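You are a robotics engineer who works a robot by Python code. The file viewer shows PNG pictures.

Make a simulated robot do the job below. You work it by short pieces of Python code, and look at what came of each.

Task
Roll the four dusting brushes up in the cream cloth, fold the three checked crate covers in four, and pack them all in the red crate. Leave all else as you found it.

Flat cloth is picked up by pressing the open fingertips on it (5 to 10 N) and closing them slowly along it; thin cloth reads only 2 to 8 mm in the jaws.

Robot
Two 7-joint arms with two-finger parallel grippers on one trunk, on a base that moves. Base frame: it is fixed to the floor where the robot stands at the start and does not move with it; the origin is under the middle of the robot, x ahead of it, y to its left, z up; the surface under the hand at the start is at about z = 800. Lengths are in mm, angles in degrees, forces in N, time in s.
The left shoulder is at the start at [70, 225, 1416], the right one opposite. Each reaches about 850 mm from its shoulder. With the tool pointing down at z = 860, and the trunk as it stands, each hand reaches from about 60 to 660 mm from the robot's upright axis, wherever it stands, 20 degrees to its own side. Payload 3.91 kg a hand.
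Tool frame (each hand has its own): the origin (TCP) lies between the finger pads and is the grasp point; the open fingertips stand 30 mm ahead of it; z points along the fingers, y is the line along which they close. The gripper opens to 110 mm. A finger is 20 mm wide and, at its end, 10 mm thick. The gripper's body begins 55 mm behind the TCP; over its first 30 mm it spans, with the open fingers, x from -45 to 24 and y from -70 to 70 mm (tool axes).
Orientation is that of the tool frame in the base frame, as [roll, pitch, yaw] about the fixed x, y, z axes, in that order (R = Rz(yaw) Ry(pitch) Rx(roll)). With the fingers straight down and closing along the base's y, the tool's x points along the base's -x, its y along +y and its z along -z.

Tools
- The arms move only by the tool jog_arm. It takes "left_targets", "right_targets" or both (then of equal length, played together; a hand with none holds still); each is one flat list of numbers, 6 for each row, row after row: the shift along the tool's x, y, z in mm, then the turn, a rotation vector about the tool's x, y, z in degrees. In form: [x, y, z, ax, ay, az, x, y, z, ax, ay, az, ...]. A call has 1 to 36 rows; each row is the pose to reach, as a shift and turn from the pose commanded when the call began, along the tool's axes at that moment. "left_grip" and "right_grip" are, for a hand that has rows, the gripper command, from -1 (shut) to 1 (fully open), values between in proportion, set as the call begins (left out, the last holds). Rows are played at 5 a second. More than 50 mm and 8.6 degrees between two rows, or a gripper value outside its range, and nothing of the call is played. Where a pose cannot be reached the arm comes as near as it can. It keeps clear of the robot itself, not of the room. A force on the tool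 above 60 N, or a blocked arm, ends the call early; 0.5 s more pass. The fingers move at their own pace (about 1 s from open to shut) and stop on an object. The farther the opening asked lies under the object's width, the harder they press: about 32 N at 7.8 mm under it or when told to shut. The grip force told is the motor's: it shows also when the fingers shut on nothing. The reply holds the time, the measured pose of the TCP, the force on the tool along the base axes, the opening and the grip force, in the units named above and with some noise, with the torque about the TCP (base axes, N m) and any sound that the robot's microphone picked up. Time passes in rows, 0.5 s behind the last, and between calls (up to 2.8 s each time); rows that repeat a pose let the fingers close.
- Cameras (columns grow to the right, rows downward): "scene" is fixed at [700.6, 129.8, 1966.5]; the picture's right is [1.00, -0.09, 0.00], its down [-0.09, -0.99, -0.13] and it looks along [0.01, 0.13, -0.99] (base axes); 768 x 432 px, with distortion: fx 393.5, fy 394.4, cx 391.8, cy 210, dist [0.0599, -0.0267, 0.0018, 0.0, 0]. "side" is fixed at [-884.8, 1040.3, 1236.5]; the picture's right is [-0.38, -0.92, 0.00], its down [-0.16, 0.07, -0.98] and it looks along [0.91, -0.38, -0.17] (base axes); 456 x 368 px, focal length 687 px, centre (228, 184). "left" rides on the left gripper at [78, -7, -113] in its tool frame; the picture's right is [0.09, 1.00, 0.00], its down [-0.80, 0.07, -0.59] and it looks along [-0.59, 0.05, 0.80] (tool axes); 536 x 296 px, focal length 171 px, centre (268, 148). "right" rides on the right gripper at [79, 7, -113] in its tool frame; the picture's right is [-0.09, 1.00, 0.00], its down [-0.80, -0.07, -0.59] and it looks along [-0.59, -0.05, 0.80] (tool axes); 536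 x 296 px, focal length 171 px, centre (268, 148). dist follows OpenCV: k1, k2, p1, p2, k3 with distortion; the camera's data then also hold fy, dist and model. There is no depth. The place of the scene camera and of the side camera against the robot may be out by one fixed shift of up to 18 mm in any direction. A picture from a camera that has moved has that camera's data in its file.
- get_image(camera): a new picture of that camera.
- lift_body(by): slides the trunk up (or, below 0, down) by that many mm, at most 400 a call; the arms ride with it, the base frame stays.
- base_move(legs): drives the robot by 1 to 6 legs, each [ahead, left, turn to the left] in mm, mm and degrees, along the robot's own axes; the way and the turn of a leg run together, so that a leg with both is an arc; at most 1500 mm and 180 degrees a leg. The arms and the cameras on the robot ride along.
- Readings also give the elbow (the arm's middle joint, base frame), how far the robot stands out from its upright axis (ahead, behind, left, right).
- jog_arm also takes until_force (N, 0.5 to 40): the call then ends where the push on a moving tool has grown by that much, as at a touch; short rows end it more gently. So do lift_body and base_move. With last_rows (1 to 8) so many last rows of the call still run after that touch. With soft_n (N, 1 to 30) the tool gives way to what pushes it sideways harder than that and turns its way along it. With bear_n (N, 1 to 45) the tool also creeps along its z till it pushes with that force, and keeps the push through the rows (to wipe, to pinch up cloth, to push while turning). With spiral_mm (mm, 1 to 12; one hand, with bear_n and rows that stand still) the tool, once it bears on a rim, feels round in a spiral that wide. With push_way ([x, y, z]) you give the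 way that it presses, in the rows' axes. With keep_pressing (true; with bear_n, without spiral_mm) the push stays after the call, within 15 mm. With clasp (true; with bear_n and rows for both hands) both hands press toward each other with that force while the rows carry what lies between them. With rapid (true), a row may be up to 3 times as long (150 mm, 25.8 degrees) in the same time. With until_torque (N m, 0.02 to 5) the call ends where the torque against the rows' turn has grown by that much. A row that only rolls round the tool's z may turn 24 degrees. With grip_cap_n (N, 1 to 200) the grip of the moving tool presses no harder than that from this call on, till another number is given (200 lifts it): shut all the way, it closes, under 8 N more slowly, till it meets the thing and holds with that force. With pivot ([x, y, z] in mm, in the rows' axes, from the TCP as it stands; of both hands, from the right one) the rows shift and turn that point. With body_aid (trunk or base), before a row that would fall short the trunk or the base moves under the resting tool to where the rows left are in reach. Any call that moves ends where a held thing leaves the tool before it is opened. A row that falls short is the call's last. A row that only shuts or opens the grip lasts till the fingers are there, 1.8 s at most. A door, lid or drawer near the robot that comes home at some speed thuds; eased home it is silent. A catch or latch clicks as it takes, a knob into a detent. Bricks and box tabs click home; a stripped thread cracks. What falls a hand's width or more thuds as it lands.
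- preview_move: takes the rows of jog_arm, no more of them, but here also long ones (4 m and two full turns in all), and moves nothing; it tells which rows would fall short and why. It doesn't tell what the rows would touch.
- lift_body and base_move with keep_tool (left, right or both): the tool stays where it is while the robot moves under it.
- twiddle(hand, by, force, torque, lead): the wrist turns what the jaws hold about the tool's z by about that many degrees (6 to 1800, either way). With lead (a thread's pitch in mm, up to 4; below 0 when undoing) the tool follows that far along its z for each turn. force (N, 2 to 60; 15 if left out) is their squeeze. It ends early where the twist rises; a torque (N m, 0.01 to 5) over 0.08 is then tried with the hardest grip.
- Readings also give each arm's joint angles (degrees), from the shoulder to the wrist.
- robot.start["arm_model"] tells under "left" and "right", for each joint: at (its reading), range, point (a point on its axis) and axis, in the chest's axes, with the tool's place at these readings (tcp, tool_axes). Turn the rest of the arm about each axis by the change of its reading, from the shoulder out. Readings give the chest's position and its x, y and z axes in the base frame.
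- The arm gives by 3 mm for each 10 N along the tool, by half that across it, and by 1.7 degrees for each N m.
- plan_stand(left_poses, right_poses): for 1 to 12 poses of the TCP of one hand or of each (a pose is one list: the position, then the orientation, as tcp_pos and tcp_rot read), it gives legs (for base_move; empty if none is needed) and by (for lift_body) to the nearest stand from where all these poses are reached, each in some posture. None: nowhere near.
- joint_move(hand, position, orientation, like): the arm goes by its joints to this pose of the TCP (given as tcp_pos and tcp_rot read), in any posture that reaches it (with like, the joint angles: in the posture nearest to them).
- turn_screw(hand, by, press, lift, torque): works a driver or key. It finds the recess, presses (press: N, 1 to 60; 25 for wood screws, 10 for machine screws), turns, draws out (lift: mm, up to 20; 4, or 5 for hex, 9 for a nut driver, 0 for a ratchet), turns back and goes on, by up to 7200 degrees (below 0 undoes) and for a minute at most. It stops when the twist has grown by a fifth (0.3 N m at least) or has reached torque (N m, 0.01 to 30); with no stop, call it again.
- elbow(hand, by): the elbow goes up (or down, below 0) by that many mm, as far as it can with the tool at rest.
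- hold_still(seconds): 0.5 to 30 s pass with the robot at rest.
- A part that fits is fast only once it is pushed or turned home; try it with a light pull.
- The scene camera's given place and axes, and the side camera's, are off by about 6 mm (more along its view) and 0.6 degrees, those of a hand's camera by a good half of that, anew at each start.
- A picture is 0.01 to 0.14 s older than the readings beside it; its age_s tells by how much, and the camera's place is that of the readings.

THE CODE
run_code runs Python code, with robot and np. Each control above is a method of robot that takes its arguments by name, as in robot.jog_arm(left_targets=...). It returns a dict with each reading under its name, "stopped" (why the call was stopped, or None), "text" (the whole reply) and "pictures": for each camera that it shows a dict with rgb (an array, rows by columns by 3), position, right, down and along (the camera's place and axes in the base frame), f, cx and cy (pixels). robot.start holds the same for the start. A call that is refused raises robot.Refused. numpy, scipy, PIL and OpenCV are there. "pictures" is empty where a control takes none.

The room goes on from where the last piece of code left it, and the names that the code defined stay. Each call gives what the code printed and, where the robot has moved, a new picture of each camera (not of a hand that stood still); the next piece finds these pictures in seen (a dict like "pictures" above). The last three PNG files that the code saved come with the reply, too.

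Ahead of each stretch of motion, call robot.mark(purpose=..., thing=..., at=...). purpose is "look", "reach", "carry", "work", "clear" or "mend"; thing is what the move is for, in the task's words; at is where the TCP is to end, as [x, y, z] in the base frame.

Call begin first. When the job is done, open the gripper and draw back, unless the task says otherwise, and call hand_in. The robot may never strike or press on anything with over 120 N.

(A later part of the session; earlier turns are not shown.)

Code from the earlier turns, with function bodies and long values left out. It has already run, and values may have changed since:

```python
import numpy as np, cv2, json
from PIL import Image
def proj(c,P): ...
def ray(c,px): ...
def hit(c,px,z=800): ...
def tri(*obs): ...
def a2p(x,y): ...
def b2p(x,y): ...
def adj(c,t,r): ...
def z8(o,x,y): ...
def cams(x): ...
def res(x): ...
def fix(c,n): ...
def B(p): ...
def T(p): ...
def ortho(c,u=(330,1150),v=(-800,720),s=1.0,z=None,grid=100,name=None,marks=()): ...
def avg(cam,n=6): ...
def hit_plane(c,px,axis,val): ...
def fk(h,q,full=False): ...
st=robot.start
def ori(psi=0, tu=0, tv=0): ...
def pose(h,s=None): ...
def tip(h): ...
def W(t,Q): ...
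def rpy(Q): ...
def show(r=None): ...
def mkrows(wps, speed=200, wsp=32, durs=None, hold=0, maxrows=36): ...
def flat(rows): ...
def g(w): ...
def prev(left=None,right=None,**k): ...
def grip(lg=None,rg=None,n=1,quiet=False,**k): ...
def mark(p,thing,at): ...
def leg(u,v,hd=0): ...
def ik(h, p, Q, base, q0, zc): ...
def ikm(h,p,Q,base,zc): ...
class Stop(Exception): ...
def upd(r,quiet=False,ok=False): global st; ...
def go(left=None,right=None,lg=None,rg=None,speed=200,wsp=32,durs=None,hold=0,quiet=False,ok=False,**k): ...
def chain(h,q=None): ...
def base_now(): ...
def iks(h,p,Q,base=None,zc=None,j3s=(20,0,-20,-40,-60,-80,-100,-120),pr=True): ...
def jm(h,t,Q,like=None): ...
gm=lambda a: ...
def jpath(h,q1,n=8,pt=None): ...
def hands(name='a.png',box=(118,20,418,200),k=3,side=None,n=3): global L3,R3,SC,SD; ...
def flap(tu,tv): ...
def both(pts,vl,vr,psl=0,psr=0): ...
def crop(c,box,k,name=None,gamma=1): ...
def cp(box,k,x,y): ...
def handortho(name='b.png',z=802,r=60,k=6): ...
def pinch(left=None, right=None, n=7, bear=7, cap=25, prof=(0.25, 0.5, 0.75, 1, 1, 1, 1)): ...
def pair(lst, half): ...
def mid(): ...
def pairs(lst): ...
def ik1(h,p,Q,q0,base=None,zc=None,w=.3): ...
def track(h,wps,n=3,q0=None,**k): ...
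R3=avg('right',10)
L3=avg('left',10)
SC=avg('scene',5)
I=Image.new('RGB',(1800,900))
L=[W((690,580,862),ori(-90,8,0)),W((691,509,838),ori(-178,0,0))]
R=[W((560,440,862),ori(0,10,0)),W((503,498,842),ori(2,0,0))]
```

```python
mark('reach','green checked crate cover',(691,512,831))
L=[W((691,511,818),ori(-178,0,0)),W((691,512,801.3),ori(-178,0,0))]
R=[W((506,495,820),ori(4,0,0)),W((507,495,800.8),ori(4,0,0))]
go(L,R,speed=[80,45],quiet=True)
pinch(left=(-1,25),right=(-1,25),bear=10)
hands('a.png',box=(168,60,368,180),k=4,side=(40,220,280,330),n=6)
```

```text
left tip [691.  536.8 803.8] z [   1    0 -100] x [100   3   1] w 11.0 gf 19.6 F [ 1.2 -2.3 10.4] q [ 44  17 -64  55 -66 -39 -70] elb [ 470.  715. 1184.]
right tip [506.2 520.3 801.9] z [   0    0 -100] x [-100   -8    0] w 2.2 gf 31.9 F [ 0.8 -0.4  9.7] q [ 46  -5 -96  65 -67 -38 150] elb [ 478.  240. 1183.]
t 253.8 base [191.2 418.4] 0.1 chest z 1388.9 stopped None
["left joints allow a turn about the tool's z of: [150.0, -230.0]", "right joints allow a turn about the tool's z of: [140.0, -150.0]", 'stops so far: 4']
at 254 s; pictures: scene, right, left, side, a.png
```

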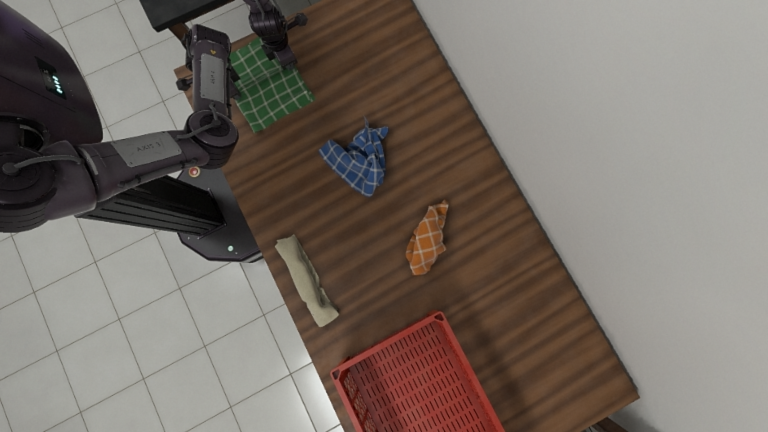

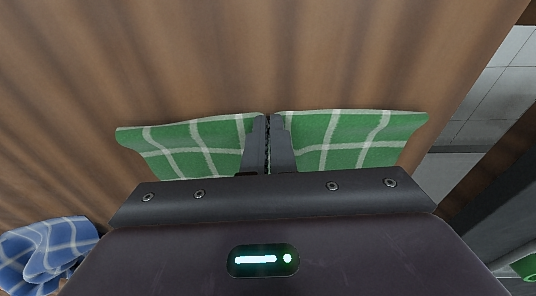

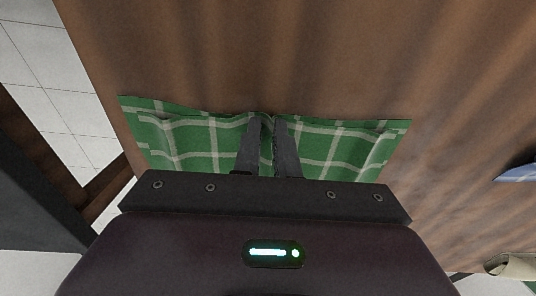

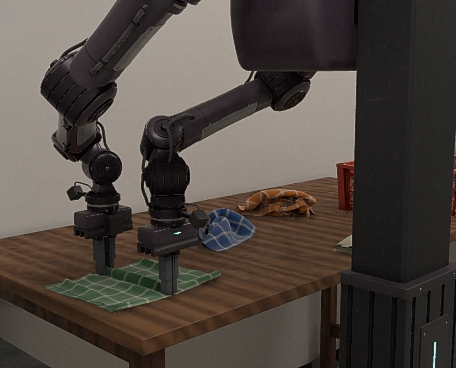

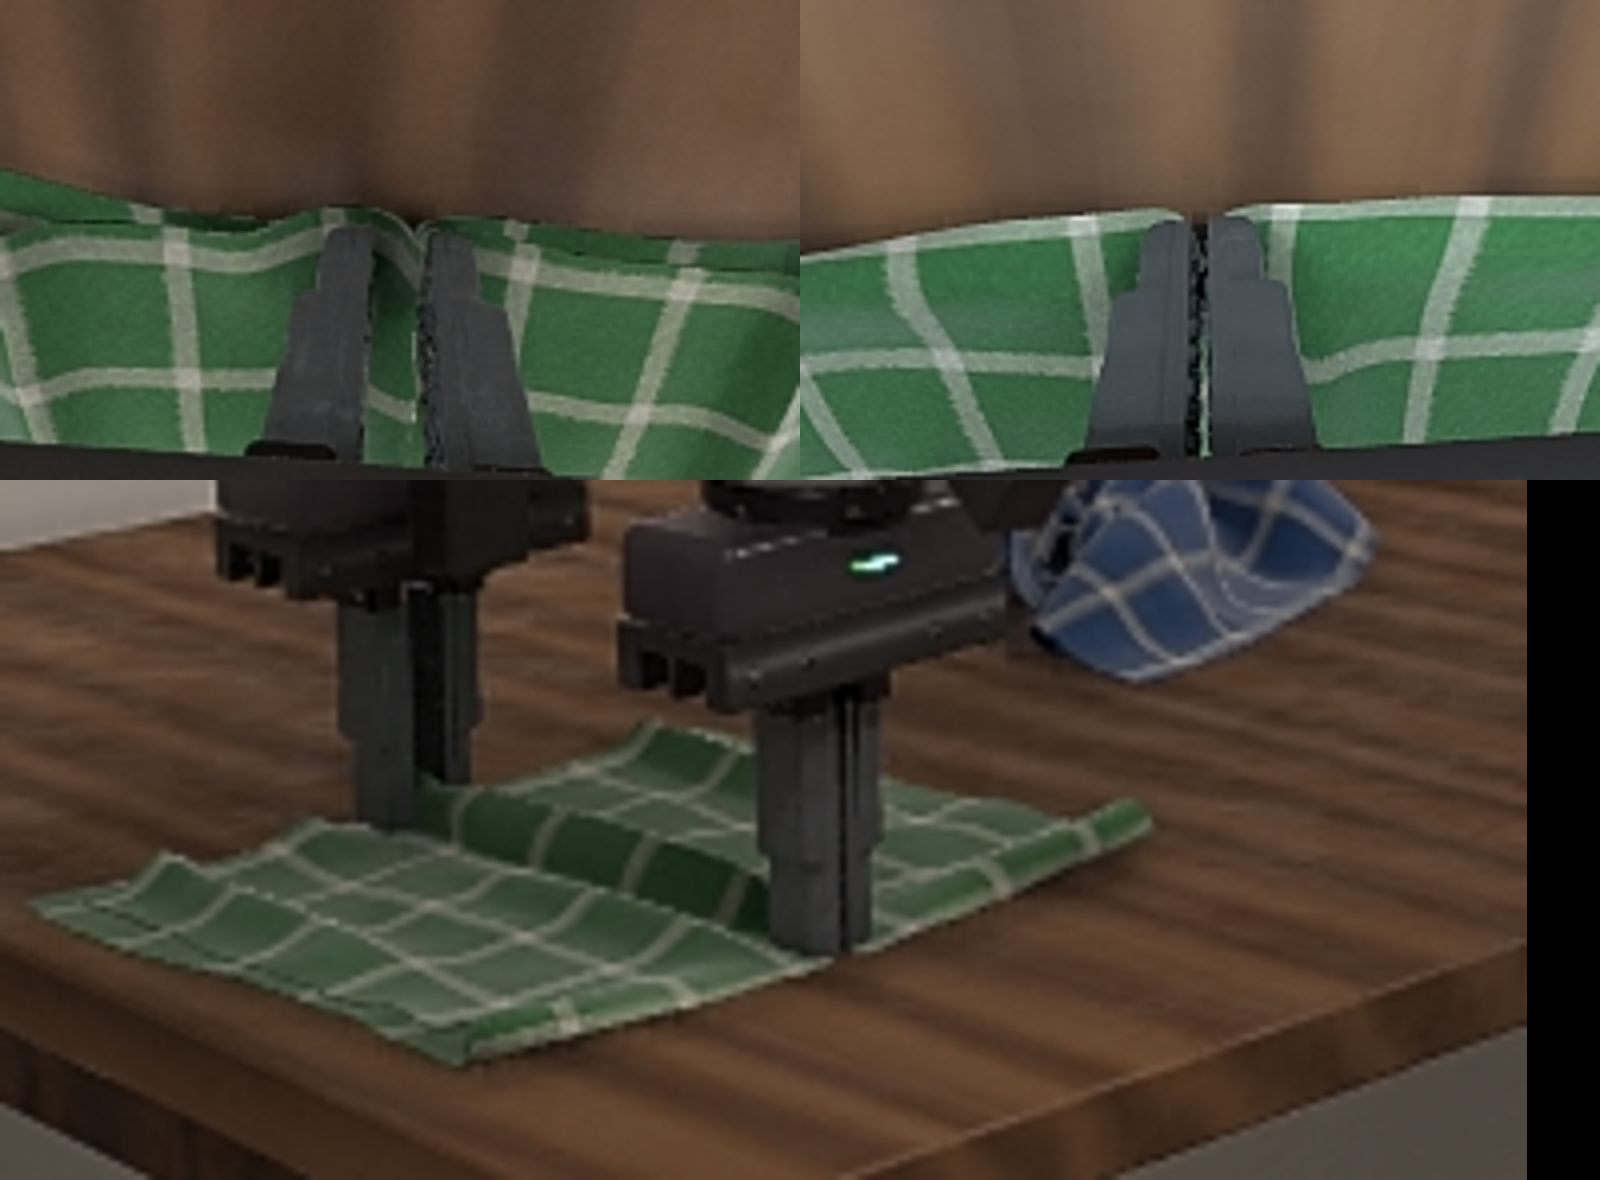

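```python
print('bottom right corner',T(hit(L3,(412,120),802)),' bottom left',T(hit(L3,(117,96),802)))
mark('work','green checked crate cover',(691,537,837))
tl,tr=tip('left'),tip('right')
go([W(tl+[0,0,3.5],pose('left')[1])],[W(tr+[0,0,3.5],pose('right')[1])],lg=0,rg=0,durs=[.4],hold=2,grip_cap_n=200)
hands('a.png',box=(218,90,318,150),k=8,side=(40,220,280,330),n=6)
```

```text
bottom right corner [711.4 403.  802. ]  bottom left [702.3 670.1 802. ]
left tip [690.7 536.7 805.8] z [   0    0 -100] x [100   4   0] w 8.1 gf 31.8 F [ 1.6 -1.8  4.7] q [ 44  17 -63  55 -67 -39 -70] elb [ 470.  716. 1184.]
right tip [506.1 519.8 802.3] z [   0    0 -100] x [-100   -7    0] w 2.2 gf 32.7 F [1.4 0.7 2.2] q [ 46  -5 -96  65 -67 -38 150] elb [ 478.  239. 1182.]
t 254.9 base [191.2 418.4] 0.1 chest z 1388.8 stopped None
["left joints allow a turn about the tool's z of: [150.0, -240.0]", "right joints allow a turn about the tool's z of: [140.0, -160.0]", 'stops so far: 4']
at 255 s; pictures: scene, left, side, a.png
```

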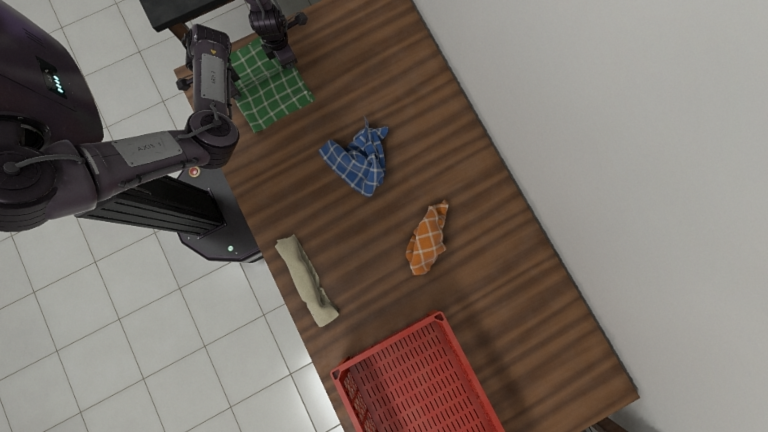

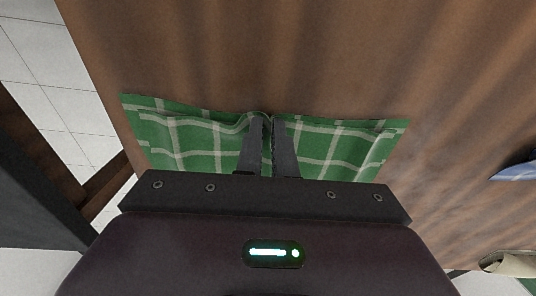

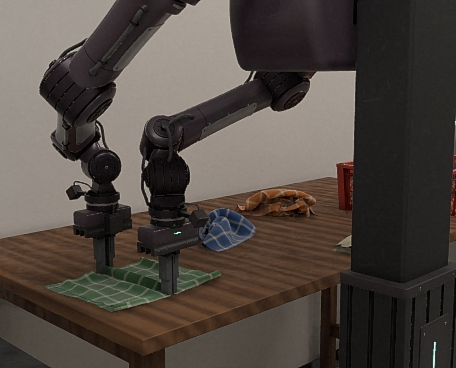

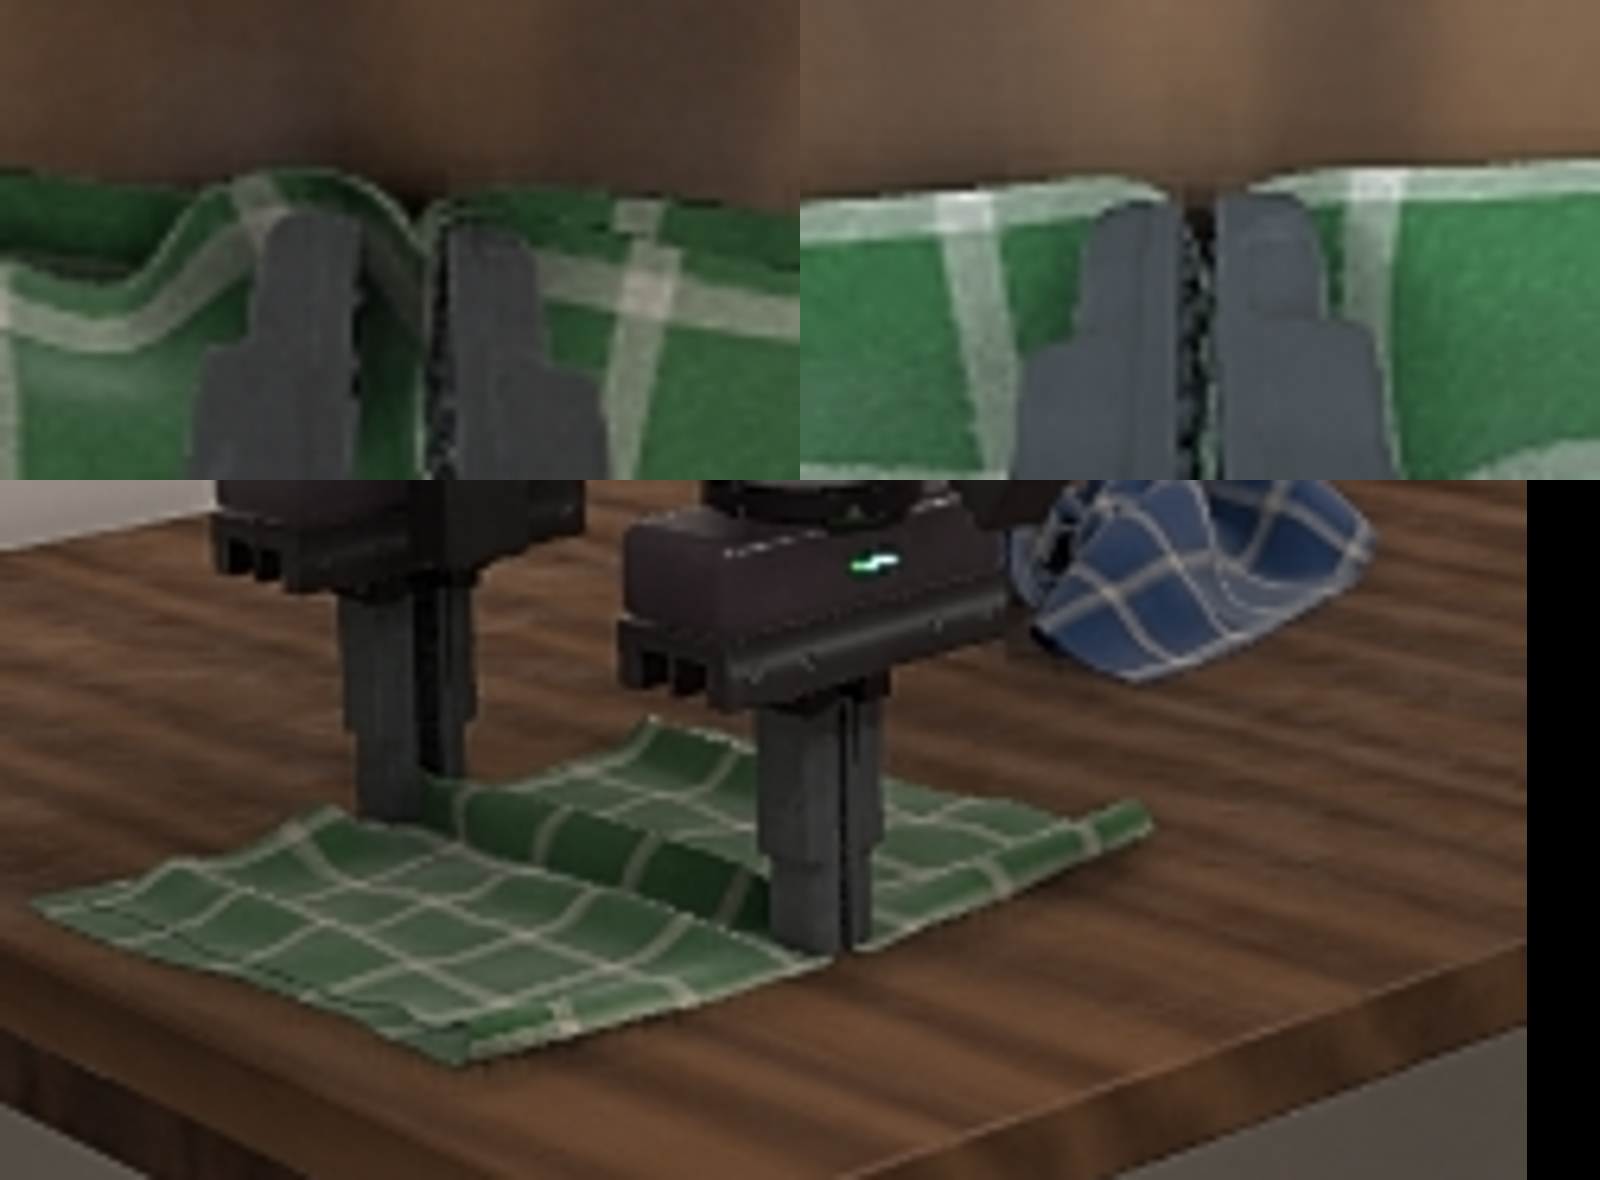

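```python
mark('work','green checked crate cover',(691,537,880))
tl,tr=tip('left'),tip('right')
go([W([692,537,850],pose('left')[1])],[W([505,520,850],pose('right')[1])],speed=90)
hands('a.png',box=(168,60,368,180),k=4,side=(40,200,280,330),n=6)
```

```text
left tip [691.1 537.7 846.7] z [   0    0 -100] x [100   4   0] w 4.4 gf 32.0 F [ 0.8 -1.3 -4.2] q [ 45  20 -61  62 -75 -41 -62] elb [ 472.  730. 1192.]
right tip [505.7 519.  849.3] z [   0    0 -100] x [-100   -7    0] w 2.2 gf 32.2 F [ 1.5  1.3 -1.3] q [ 48  -3 -91  73 -77 -40 158] elb [ 487.  231. 1191.]
t 256.6 base [191.2 418.4] 0.1 chest z 1388.8 stopped None
["left joints allow a turn about the tool's z of: [150.0, -280.0]", "right joints allow a turn about the tool's z of: [40.0, -220.0]", 'stops so far: 4']
at 257 s; pictures: scene, right, left, side, a.png
```

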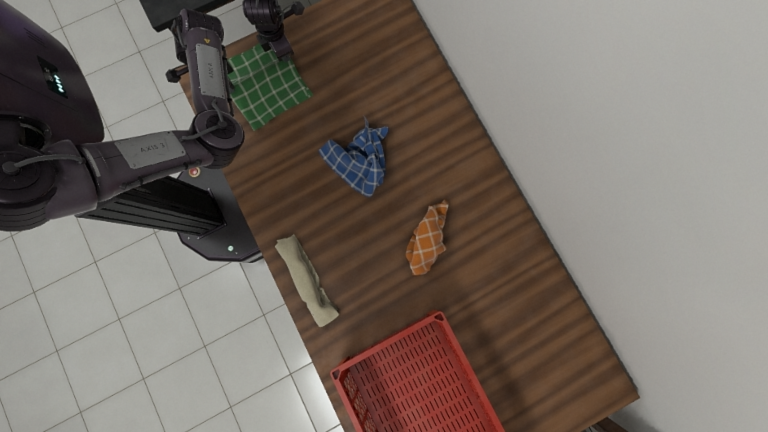

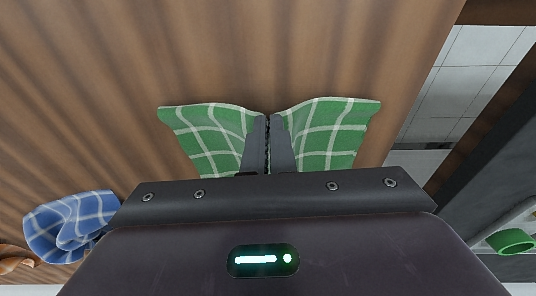

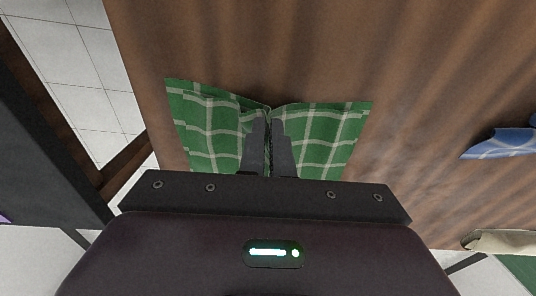

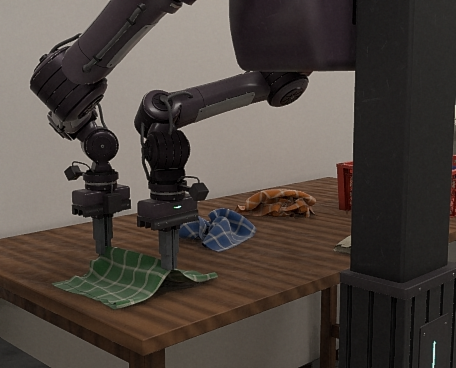

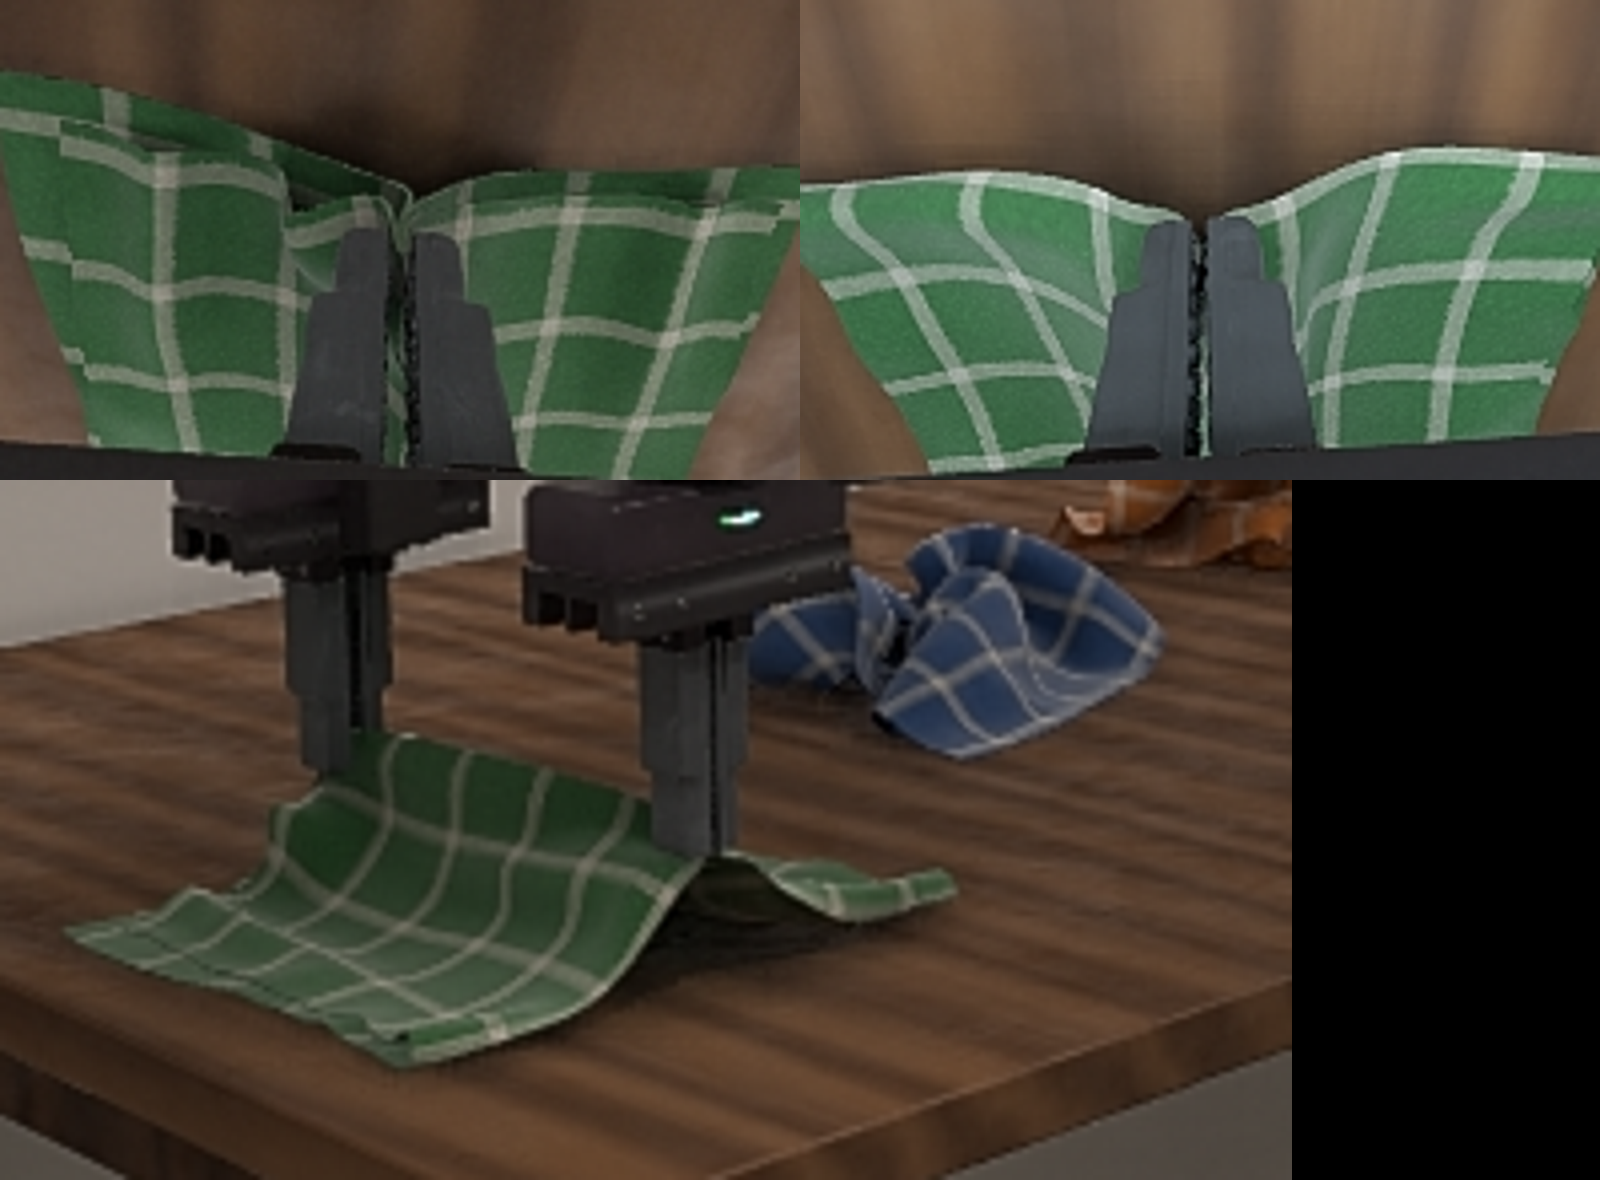

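```python
Lw,Rw=pair([(600,526,925,8,0),(630,500,966,45,8),(675,462,968,90,18)],94)
track('left',Lw,2);track('right',Rw,2)
mark('work','green checked crate cover',(666,556,997))
go(Lw,Rw,speed=150,wsp=36)
hands('a.png',box=(168,30,368,180),k=4,side=(20,150,280,330),n=3)
```

```text
l [ 47  21 -58  66 -83 -41 -54] 0.0 [ 478.  732. 1203.]
l [ 59  25 -74  73 -83 -27 -40] 0.0 [ 504.  752. 1252.]
l [ 57  31 -69  80 -83 -27 -22] 0.0 [ 489.  780. 1252.]
l [ 55  36 -64  87 -83 -27  -5] 0.0 [ 472.  805. 1252.]
l [ 50  39 -62  96 -80 -36  20] 0.0 [ 454.  815. 1239.]
l [ 46  38 -61 101 -81 -47  47] 0.0 [ 446.  812. 1226.]
r [ 52  -3 -90  77 -83 -37 162] 0.0 [ 498.  229. 1207.]
r [ 63  -3 -96  85 -83 -26 170] 0.0 [ 527.  229. 1252.]
r [  72    0 -101   90  -83  -21  154] 0.0 [ 545.  210. 1291.]
r [  78    5 -103   95  -83  -18  137] 0.0 [ 555.  185. 1323.]
r [  83   12 -108   97  -75  -22  109] 0.0 [ 556.  150. 1348.]
r [  88   19 -115   98  -61  -23   77] 0.0 [ 550.  110. 1372.]
left tip [675.1 554.1 968.6] z [ 31   0 -95] x [  0 100   0] w 4.4 gf 32.6 F [ 2.7 -3.6 -1.7] q [ 61  41 -80 105 -75 -40  55] elb [ 473.  824. 1272.]
right tip [675.3 368.3 968.1] z [ 31   0 -95] x [   0 -100    0] w 2.2 gf 31.7 F [-0.6  4.3 -1. ] q [  93   18 -120  101  -59  -20   82] elb [ 556.  119. 1392.]
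t 260.3 base [191.2 418.4] 0.1 chest z 1386.8 stopped None
["left joints allow a turn about the tool's z of: [250.0, -120.0]", "right joints allow a turn about the tool's z of: [100.0, -270.0]", 'stops so far: 4']
at 262 s; pictures: scene, right, left, side, a.png
```

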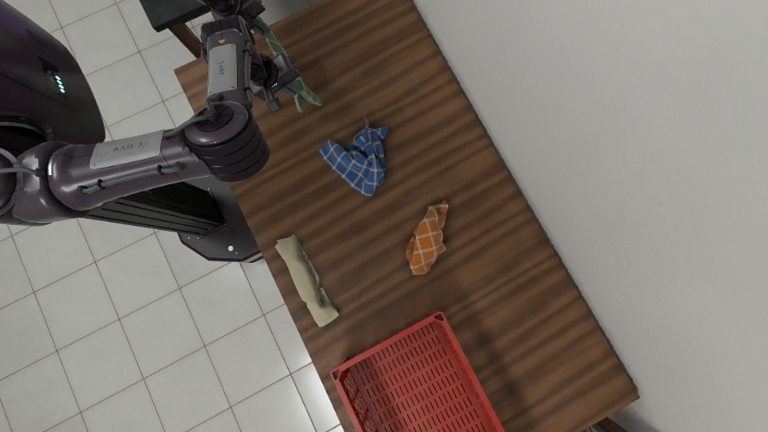

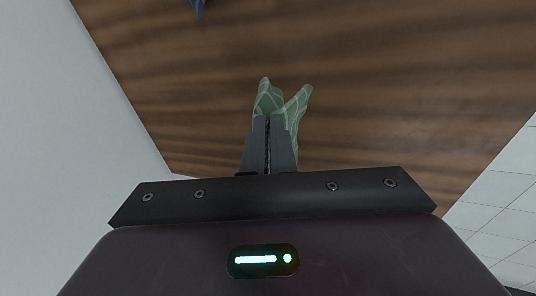

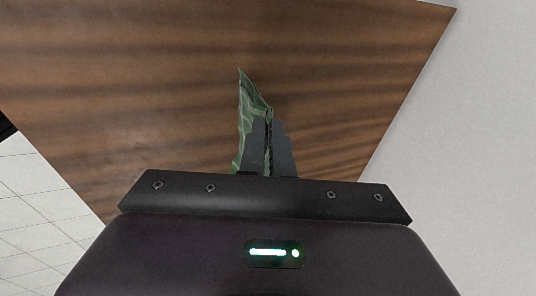

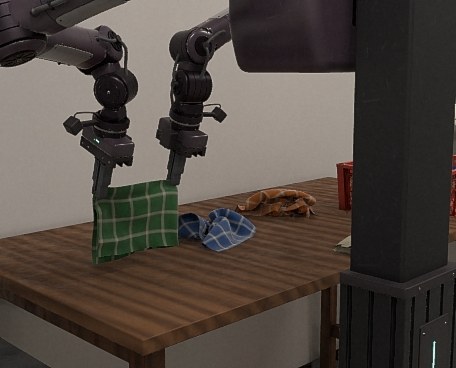

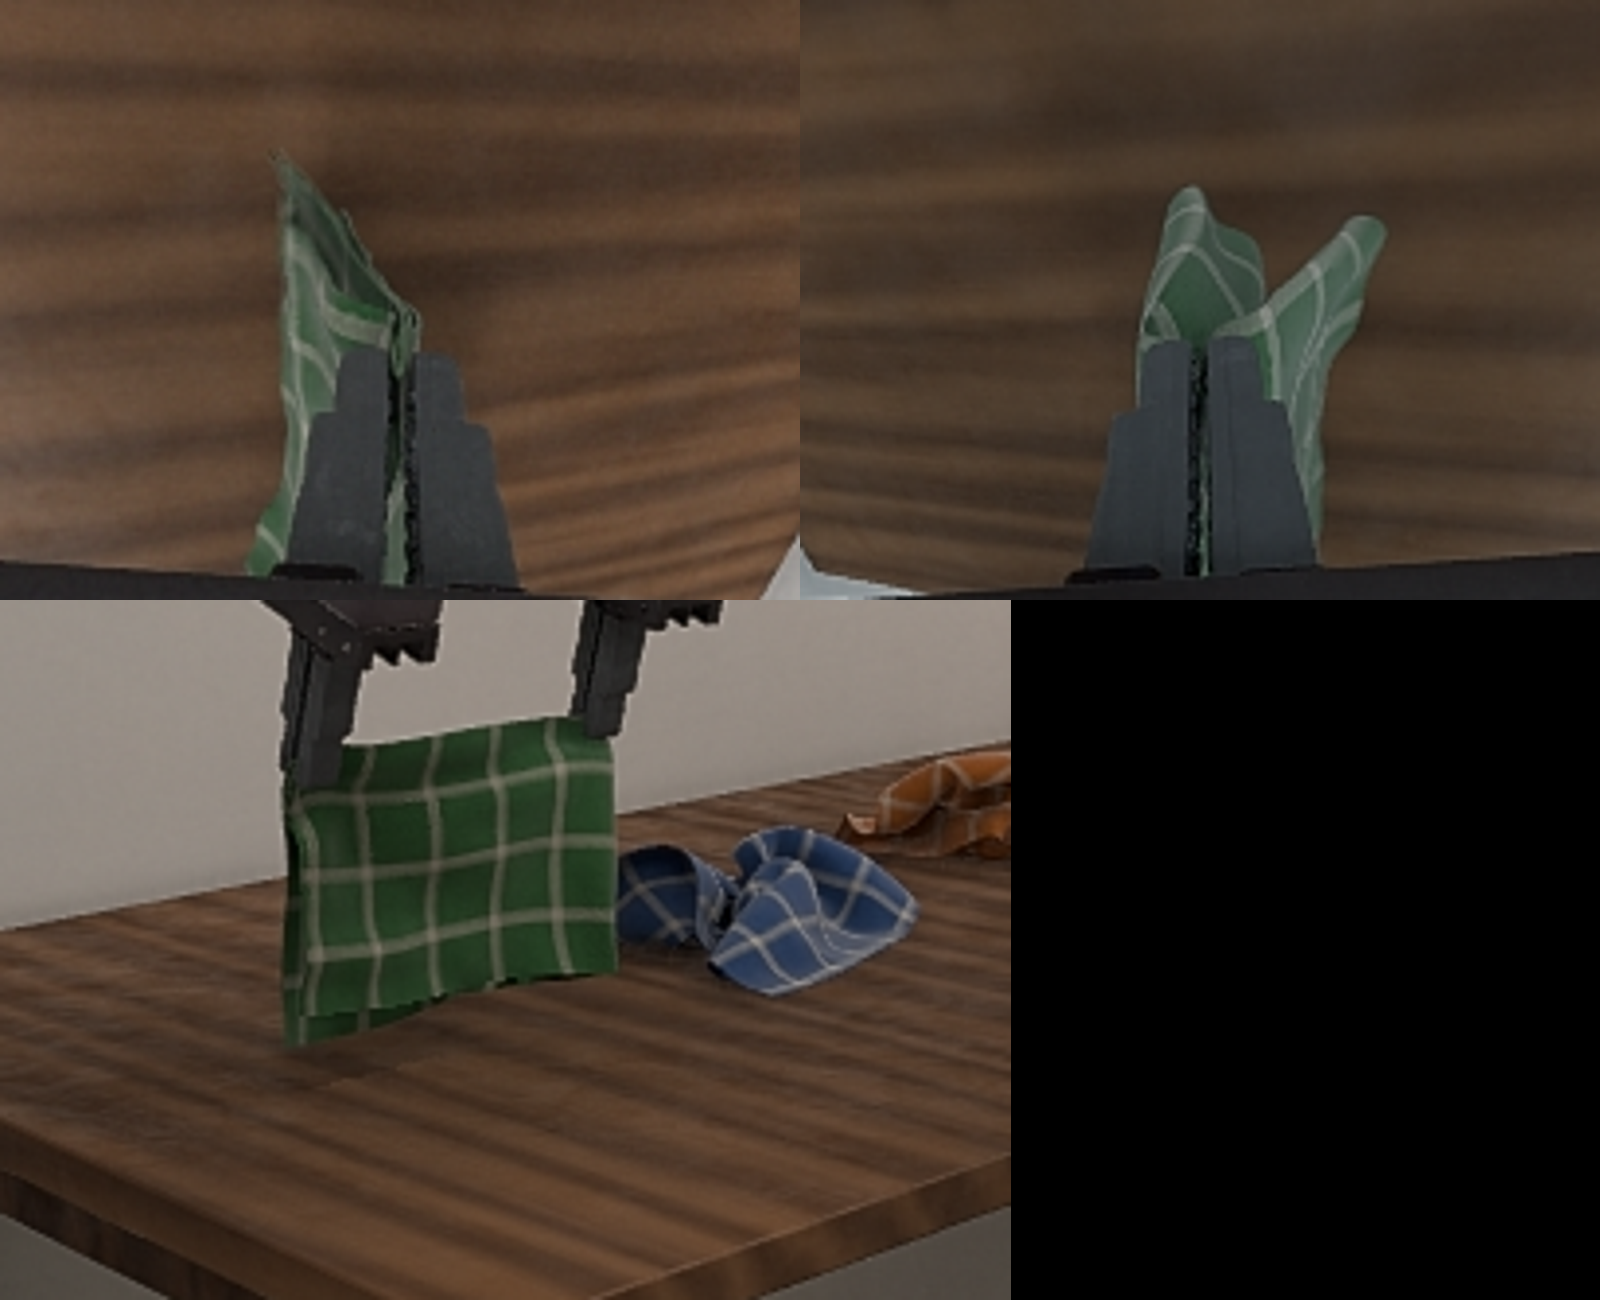

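```python
mark('carry','green checked crate cover',(500,634,997))
upd(robot.base_move(legs=[leg(25,497,0)]))
c,a,h=mid();print(c,a,h)
Lw,Rw=pair([(492,540,932,90,24),(425,540,868,90,36),(364,540,817,90,48)],93.5)
track('left',Lw,1);track('right',Rw,1)
r=prev(Lw,Rw,speed=130)
```

```text
left tip [505.7 634.1 968.5] z [ 31   0 -95] x [  1 100   0] w 4.4 gf 32.0 F [ 2.4 -4.6 -0.3] q [ 61  41 -80 105 -75 -39  55] elb [ 304.  904. 1272.]
right tip [505.8 447.9 968.8] z [ 31   0 -95] x [   0 -100    0] w 2.2 gf 32.1 F [0.5 3.1 0.4] q [  93   18 -120  101  -59  -20   82] elb [ 388.  198. 1392.]
t 263.7 base [ 22.7 496.9] 0.2 chest z 1386.8 stopped None
['stops so far: 4']
[505.8 541.  968.6] 90.00606682035202 93.09672210449229
l [ 56  44 -86 106 -58 -47  47] 0.0 [ 284.  914. 1262.]
l [  69   39 -132  111   -7  -62   37] 0.0 [ 313.  898. 1290.]
l [  47   27 -146   96   69  -66  -14] 0.0 [ 280.  846. 1191.]
r [  88   16 -124  101  -53  -31   82] 0.0 [ 386.  206. 1367.]
r [  76    9 -133  102  -47  -58   90] 0.0 [ 380.  237. 1301.]
r [  60    2 -141   94  -43  -81   94] 0.0 [ 346.  273. 1224.]
11 rows: every row is in reach
at 264 s; pictures: scene, right, left, side
```

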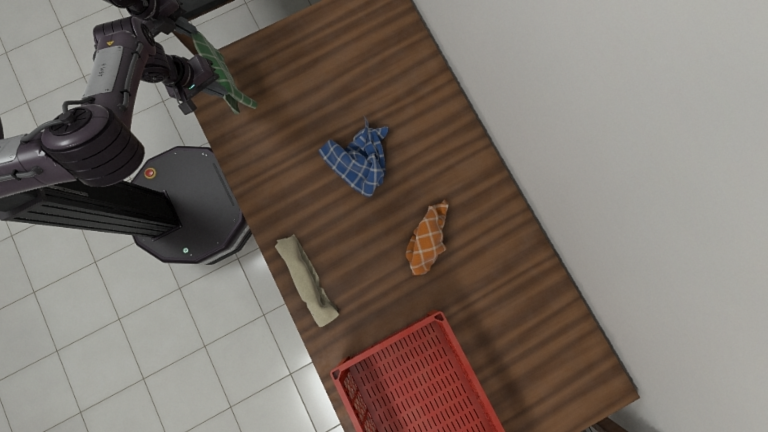

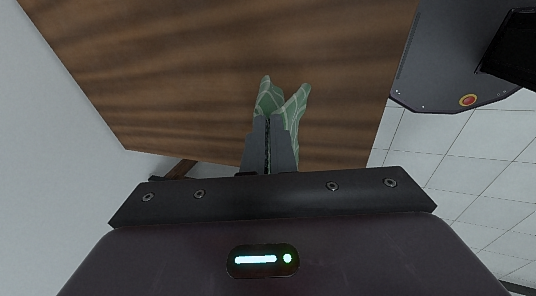

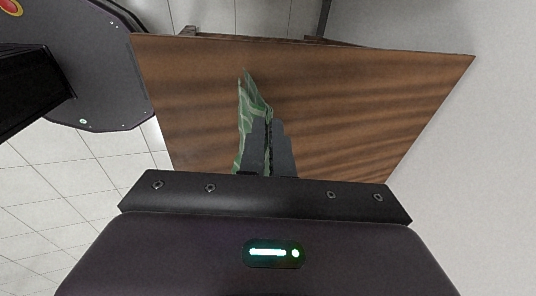

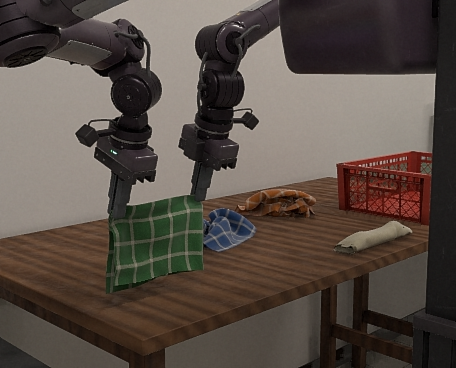

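```python
mark('carry','green checked crate cover',(342,634,837))
go(Lw,Rw,speed=130)
hands('a.png',box=(168,30,368,180),k=4,side=(20,200,280,360),n=3)
```

```text
left tip [365.  632.9 816. ] z [ 74   0 -67] x [  0 100   0] w 4.2 gf 31.7 F [ 2.4 -1.6 -0.7] q [  47   26 -146   96   71  -66  -15] elb [ 282.  844. 1187.]
right tip [364.4 446.5 816.9] z [ 74   1 -67] x [   1 -100   -1] w 2.0 gf 32.3 F [1.6 3.4 1.8] q [  60    3 -142   95  -38  -82   90] elb [ 350.  269. 1225.]
t 267.1 base [ 22.9 496.8] 0.2 chest z 1387.0 stopped None
["left joints allow a turn about the tool's z of: [150.0, -270.0]", "right joints allow a turn about the tool's z of: [130.0, -300.0]", 'stops so far: 4']
at 267 s; pictures: scene, right, left, side, a.png
```

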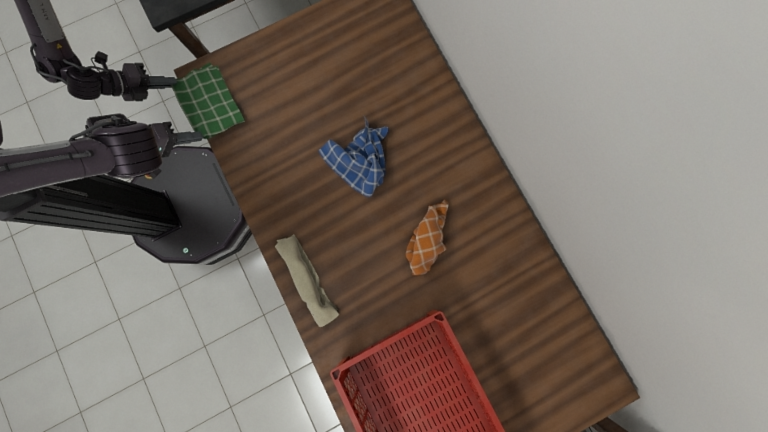

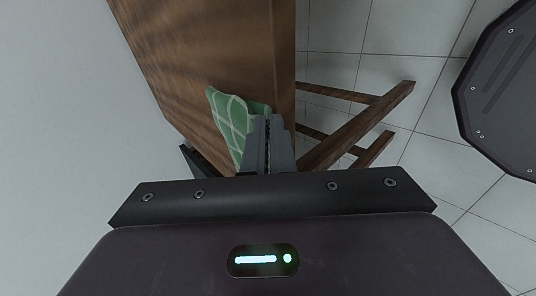

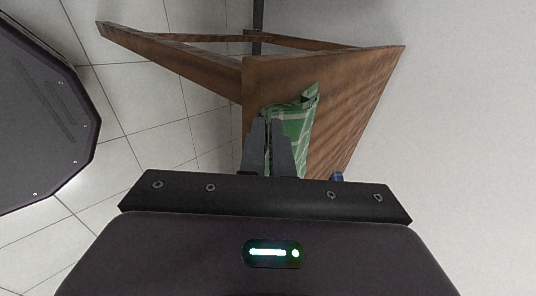

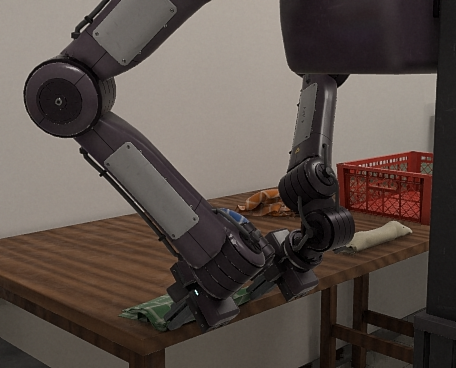

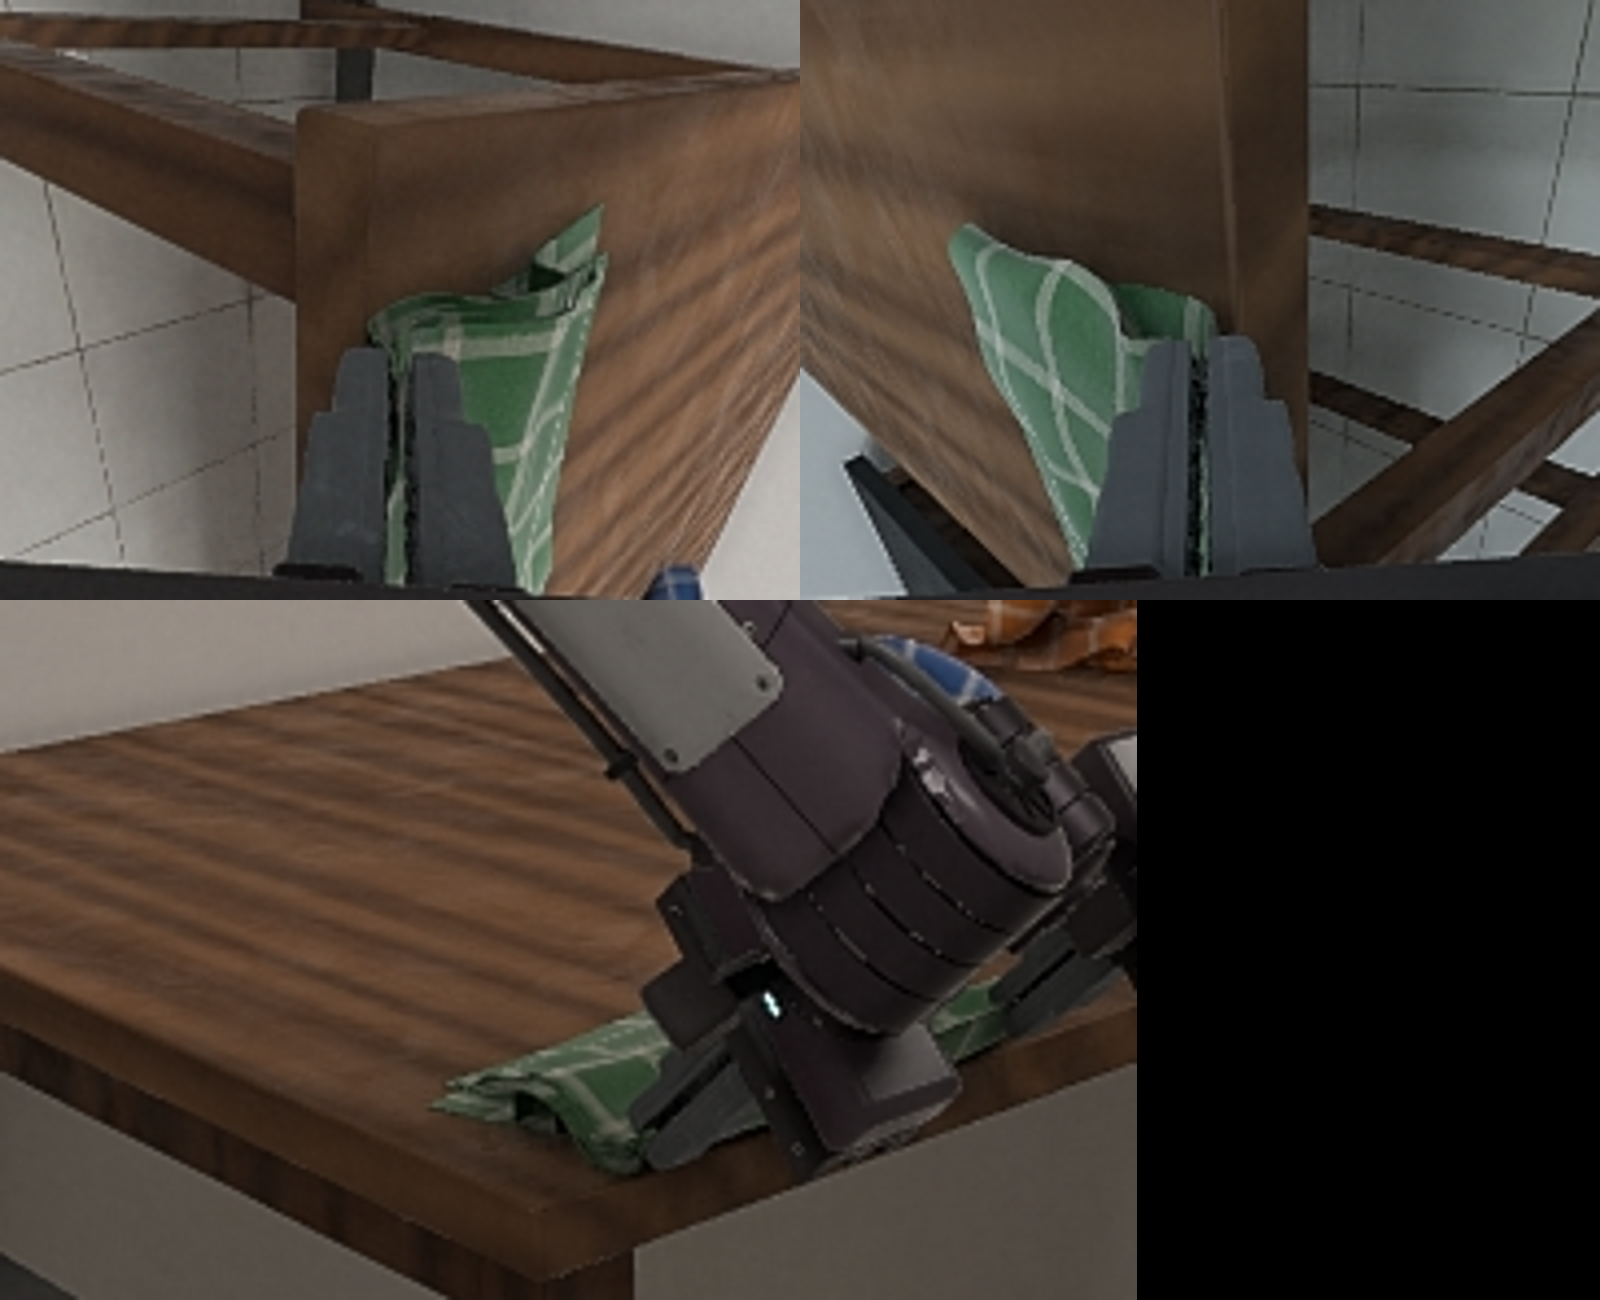

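```python
SC=avg('scene',8)
ortho(SC,(300,560),(380,700),4,z=812,grid=20,name='b.png',marks=[tip('left'),tip('right')])
```

```text
at 267 s; pictures: b.png
```

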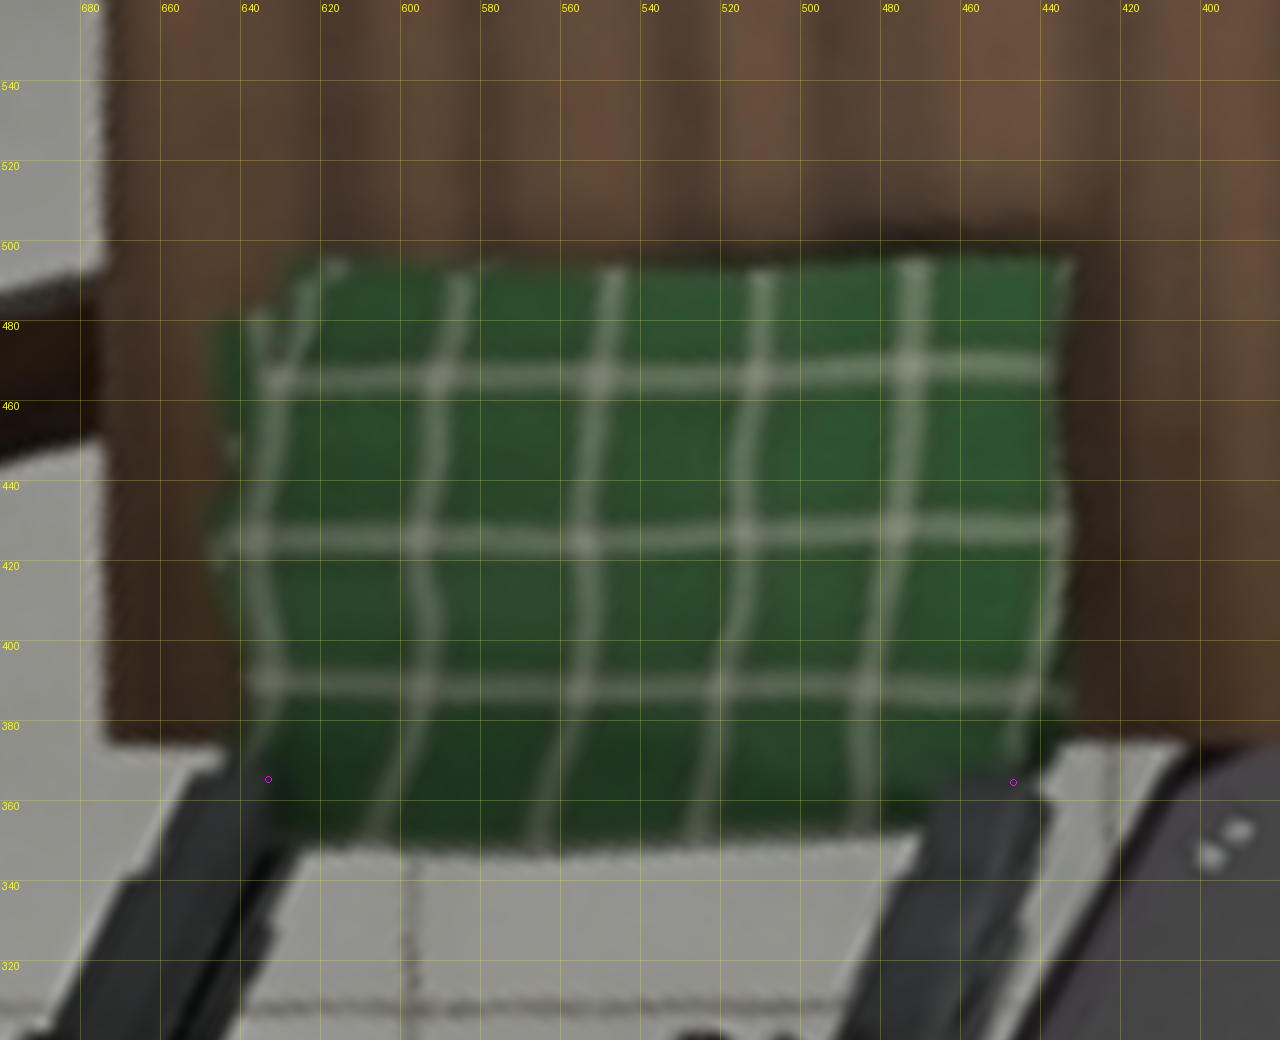

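```python
mark('clear','green checked crate cover',(300,634,900))
Lw,Rw=pair([(362,540,818,90,48),(325,540,838,90,44),(318,540,885,90,25)],93.5)
go(Lw,Rw,lg=32,rg=32,durs=[.55,.45,.7])
hands('a.png',box=(168,30,368,180),k=4,side=(20,200,280,360),n=4)
SC=avg('scene',10)
I=Image.new('RGB',(1800,1000))
I.paste(ortho(SC,(620,900),(30,310),3.3,z=815,grid=50),(0,0));I.paste(ortho(SC,(690,950),(-260,0),3.3,z=815,grid=50),(930,0));I.save('b.png')
```

```text
left tip [318.  634.4 886.1] z [ 43   0 -90] x [  0 100   0] w 32.1 gf 0.0 F [ 1.2 -3.3  0.3] q [ 23  56 -94 126  16 -68 -13] elb [ 162.  962. 1219.]
right tip [317.3 446.7 885. ] z [ 42  -1 -91] x [  -1 -100    1] w 31.9 gf 0.1 F [ 0.9  1.5 -0.6] q [ 42  28 -97 114 -69 -76  75] elb [ 277.  147. 1182.]
t 270.2 base [ 22.9 496.8] 0.2 chest z 1387.4 stopped None
["left joints allow a turn about the tool's z of: [270.0, -270.0]", "right joints allow a turn about the tool's z of: [290.0, -300.0]", 'stops so far: 4']
at 270 s; pictures: scene, right, left, side, a.png, b.png
```

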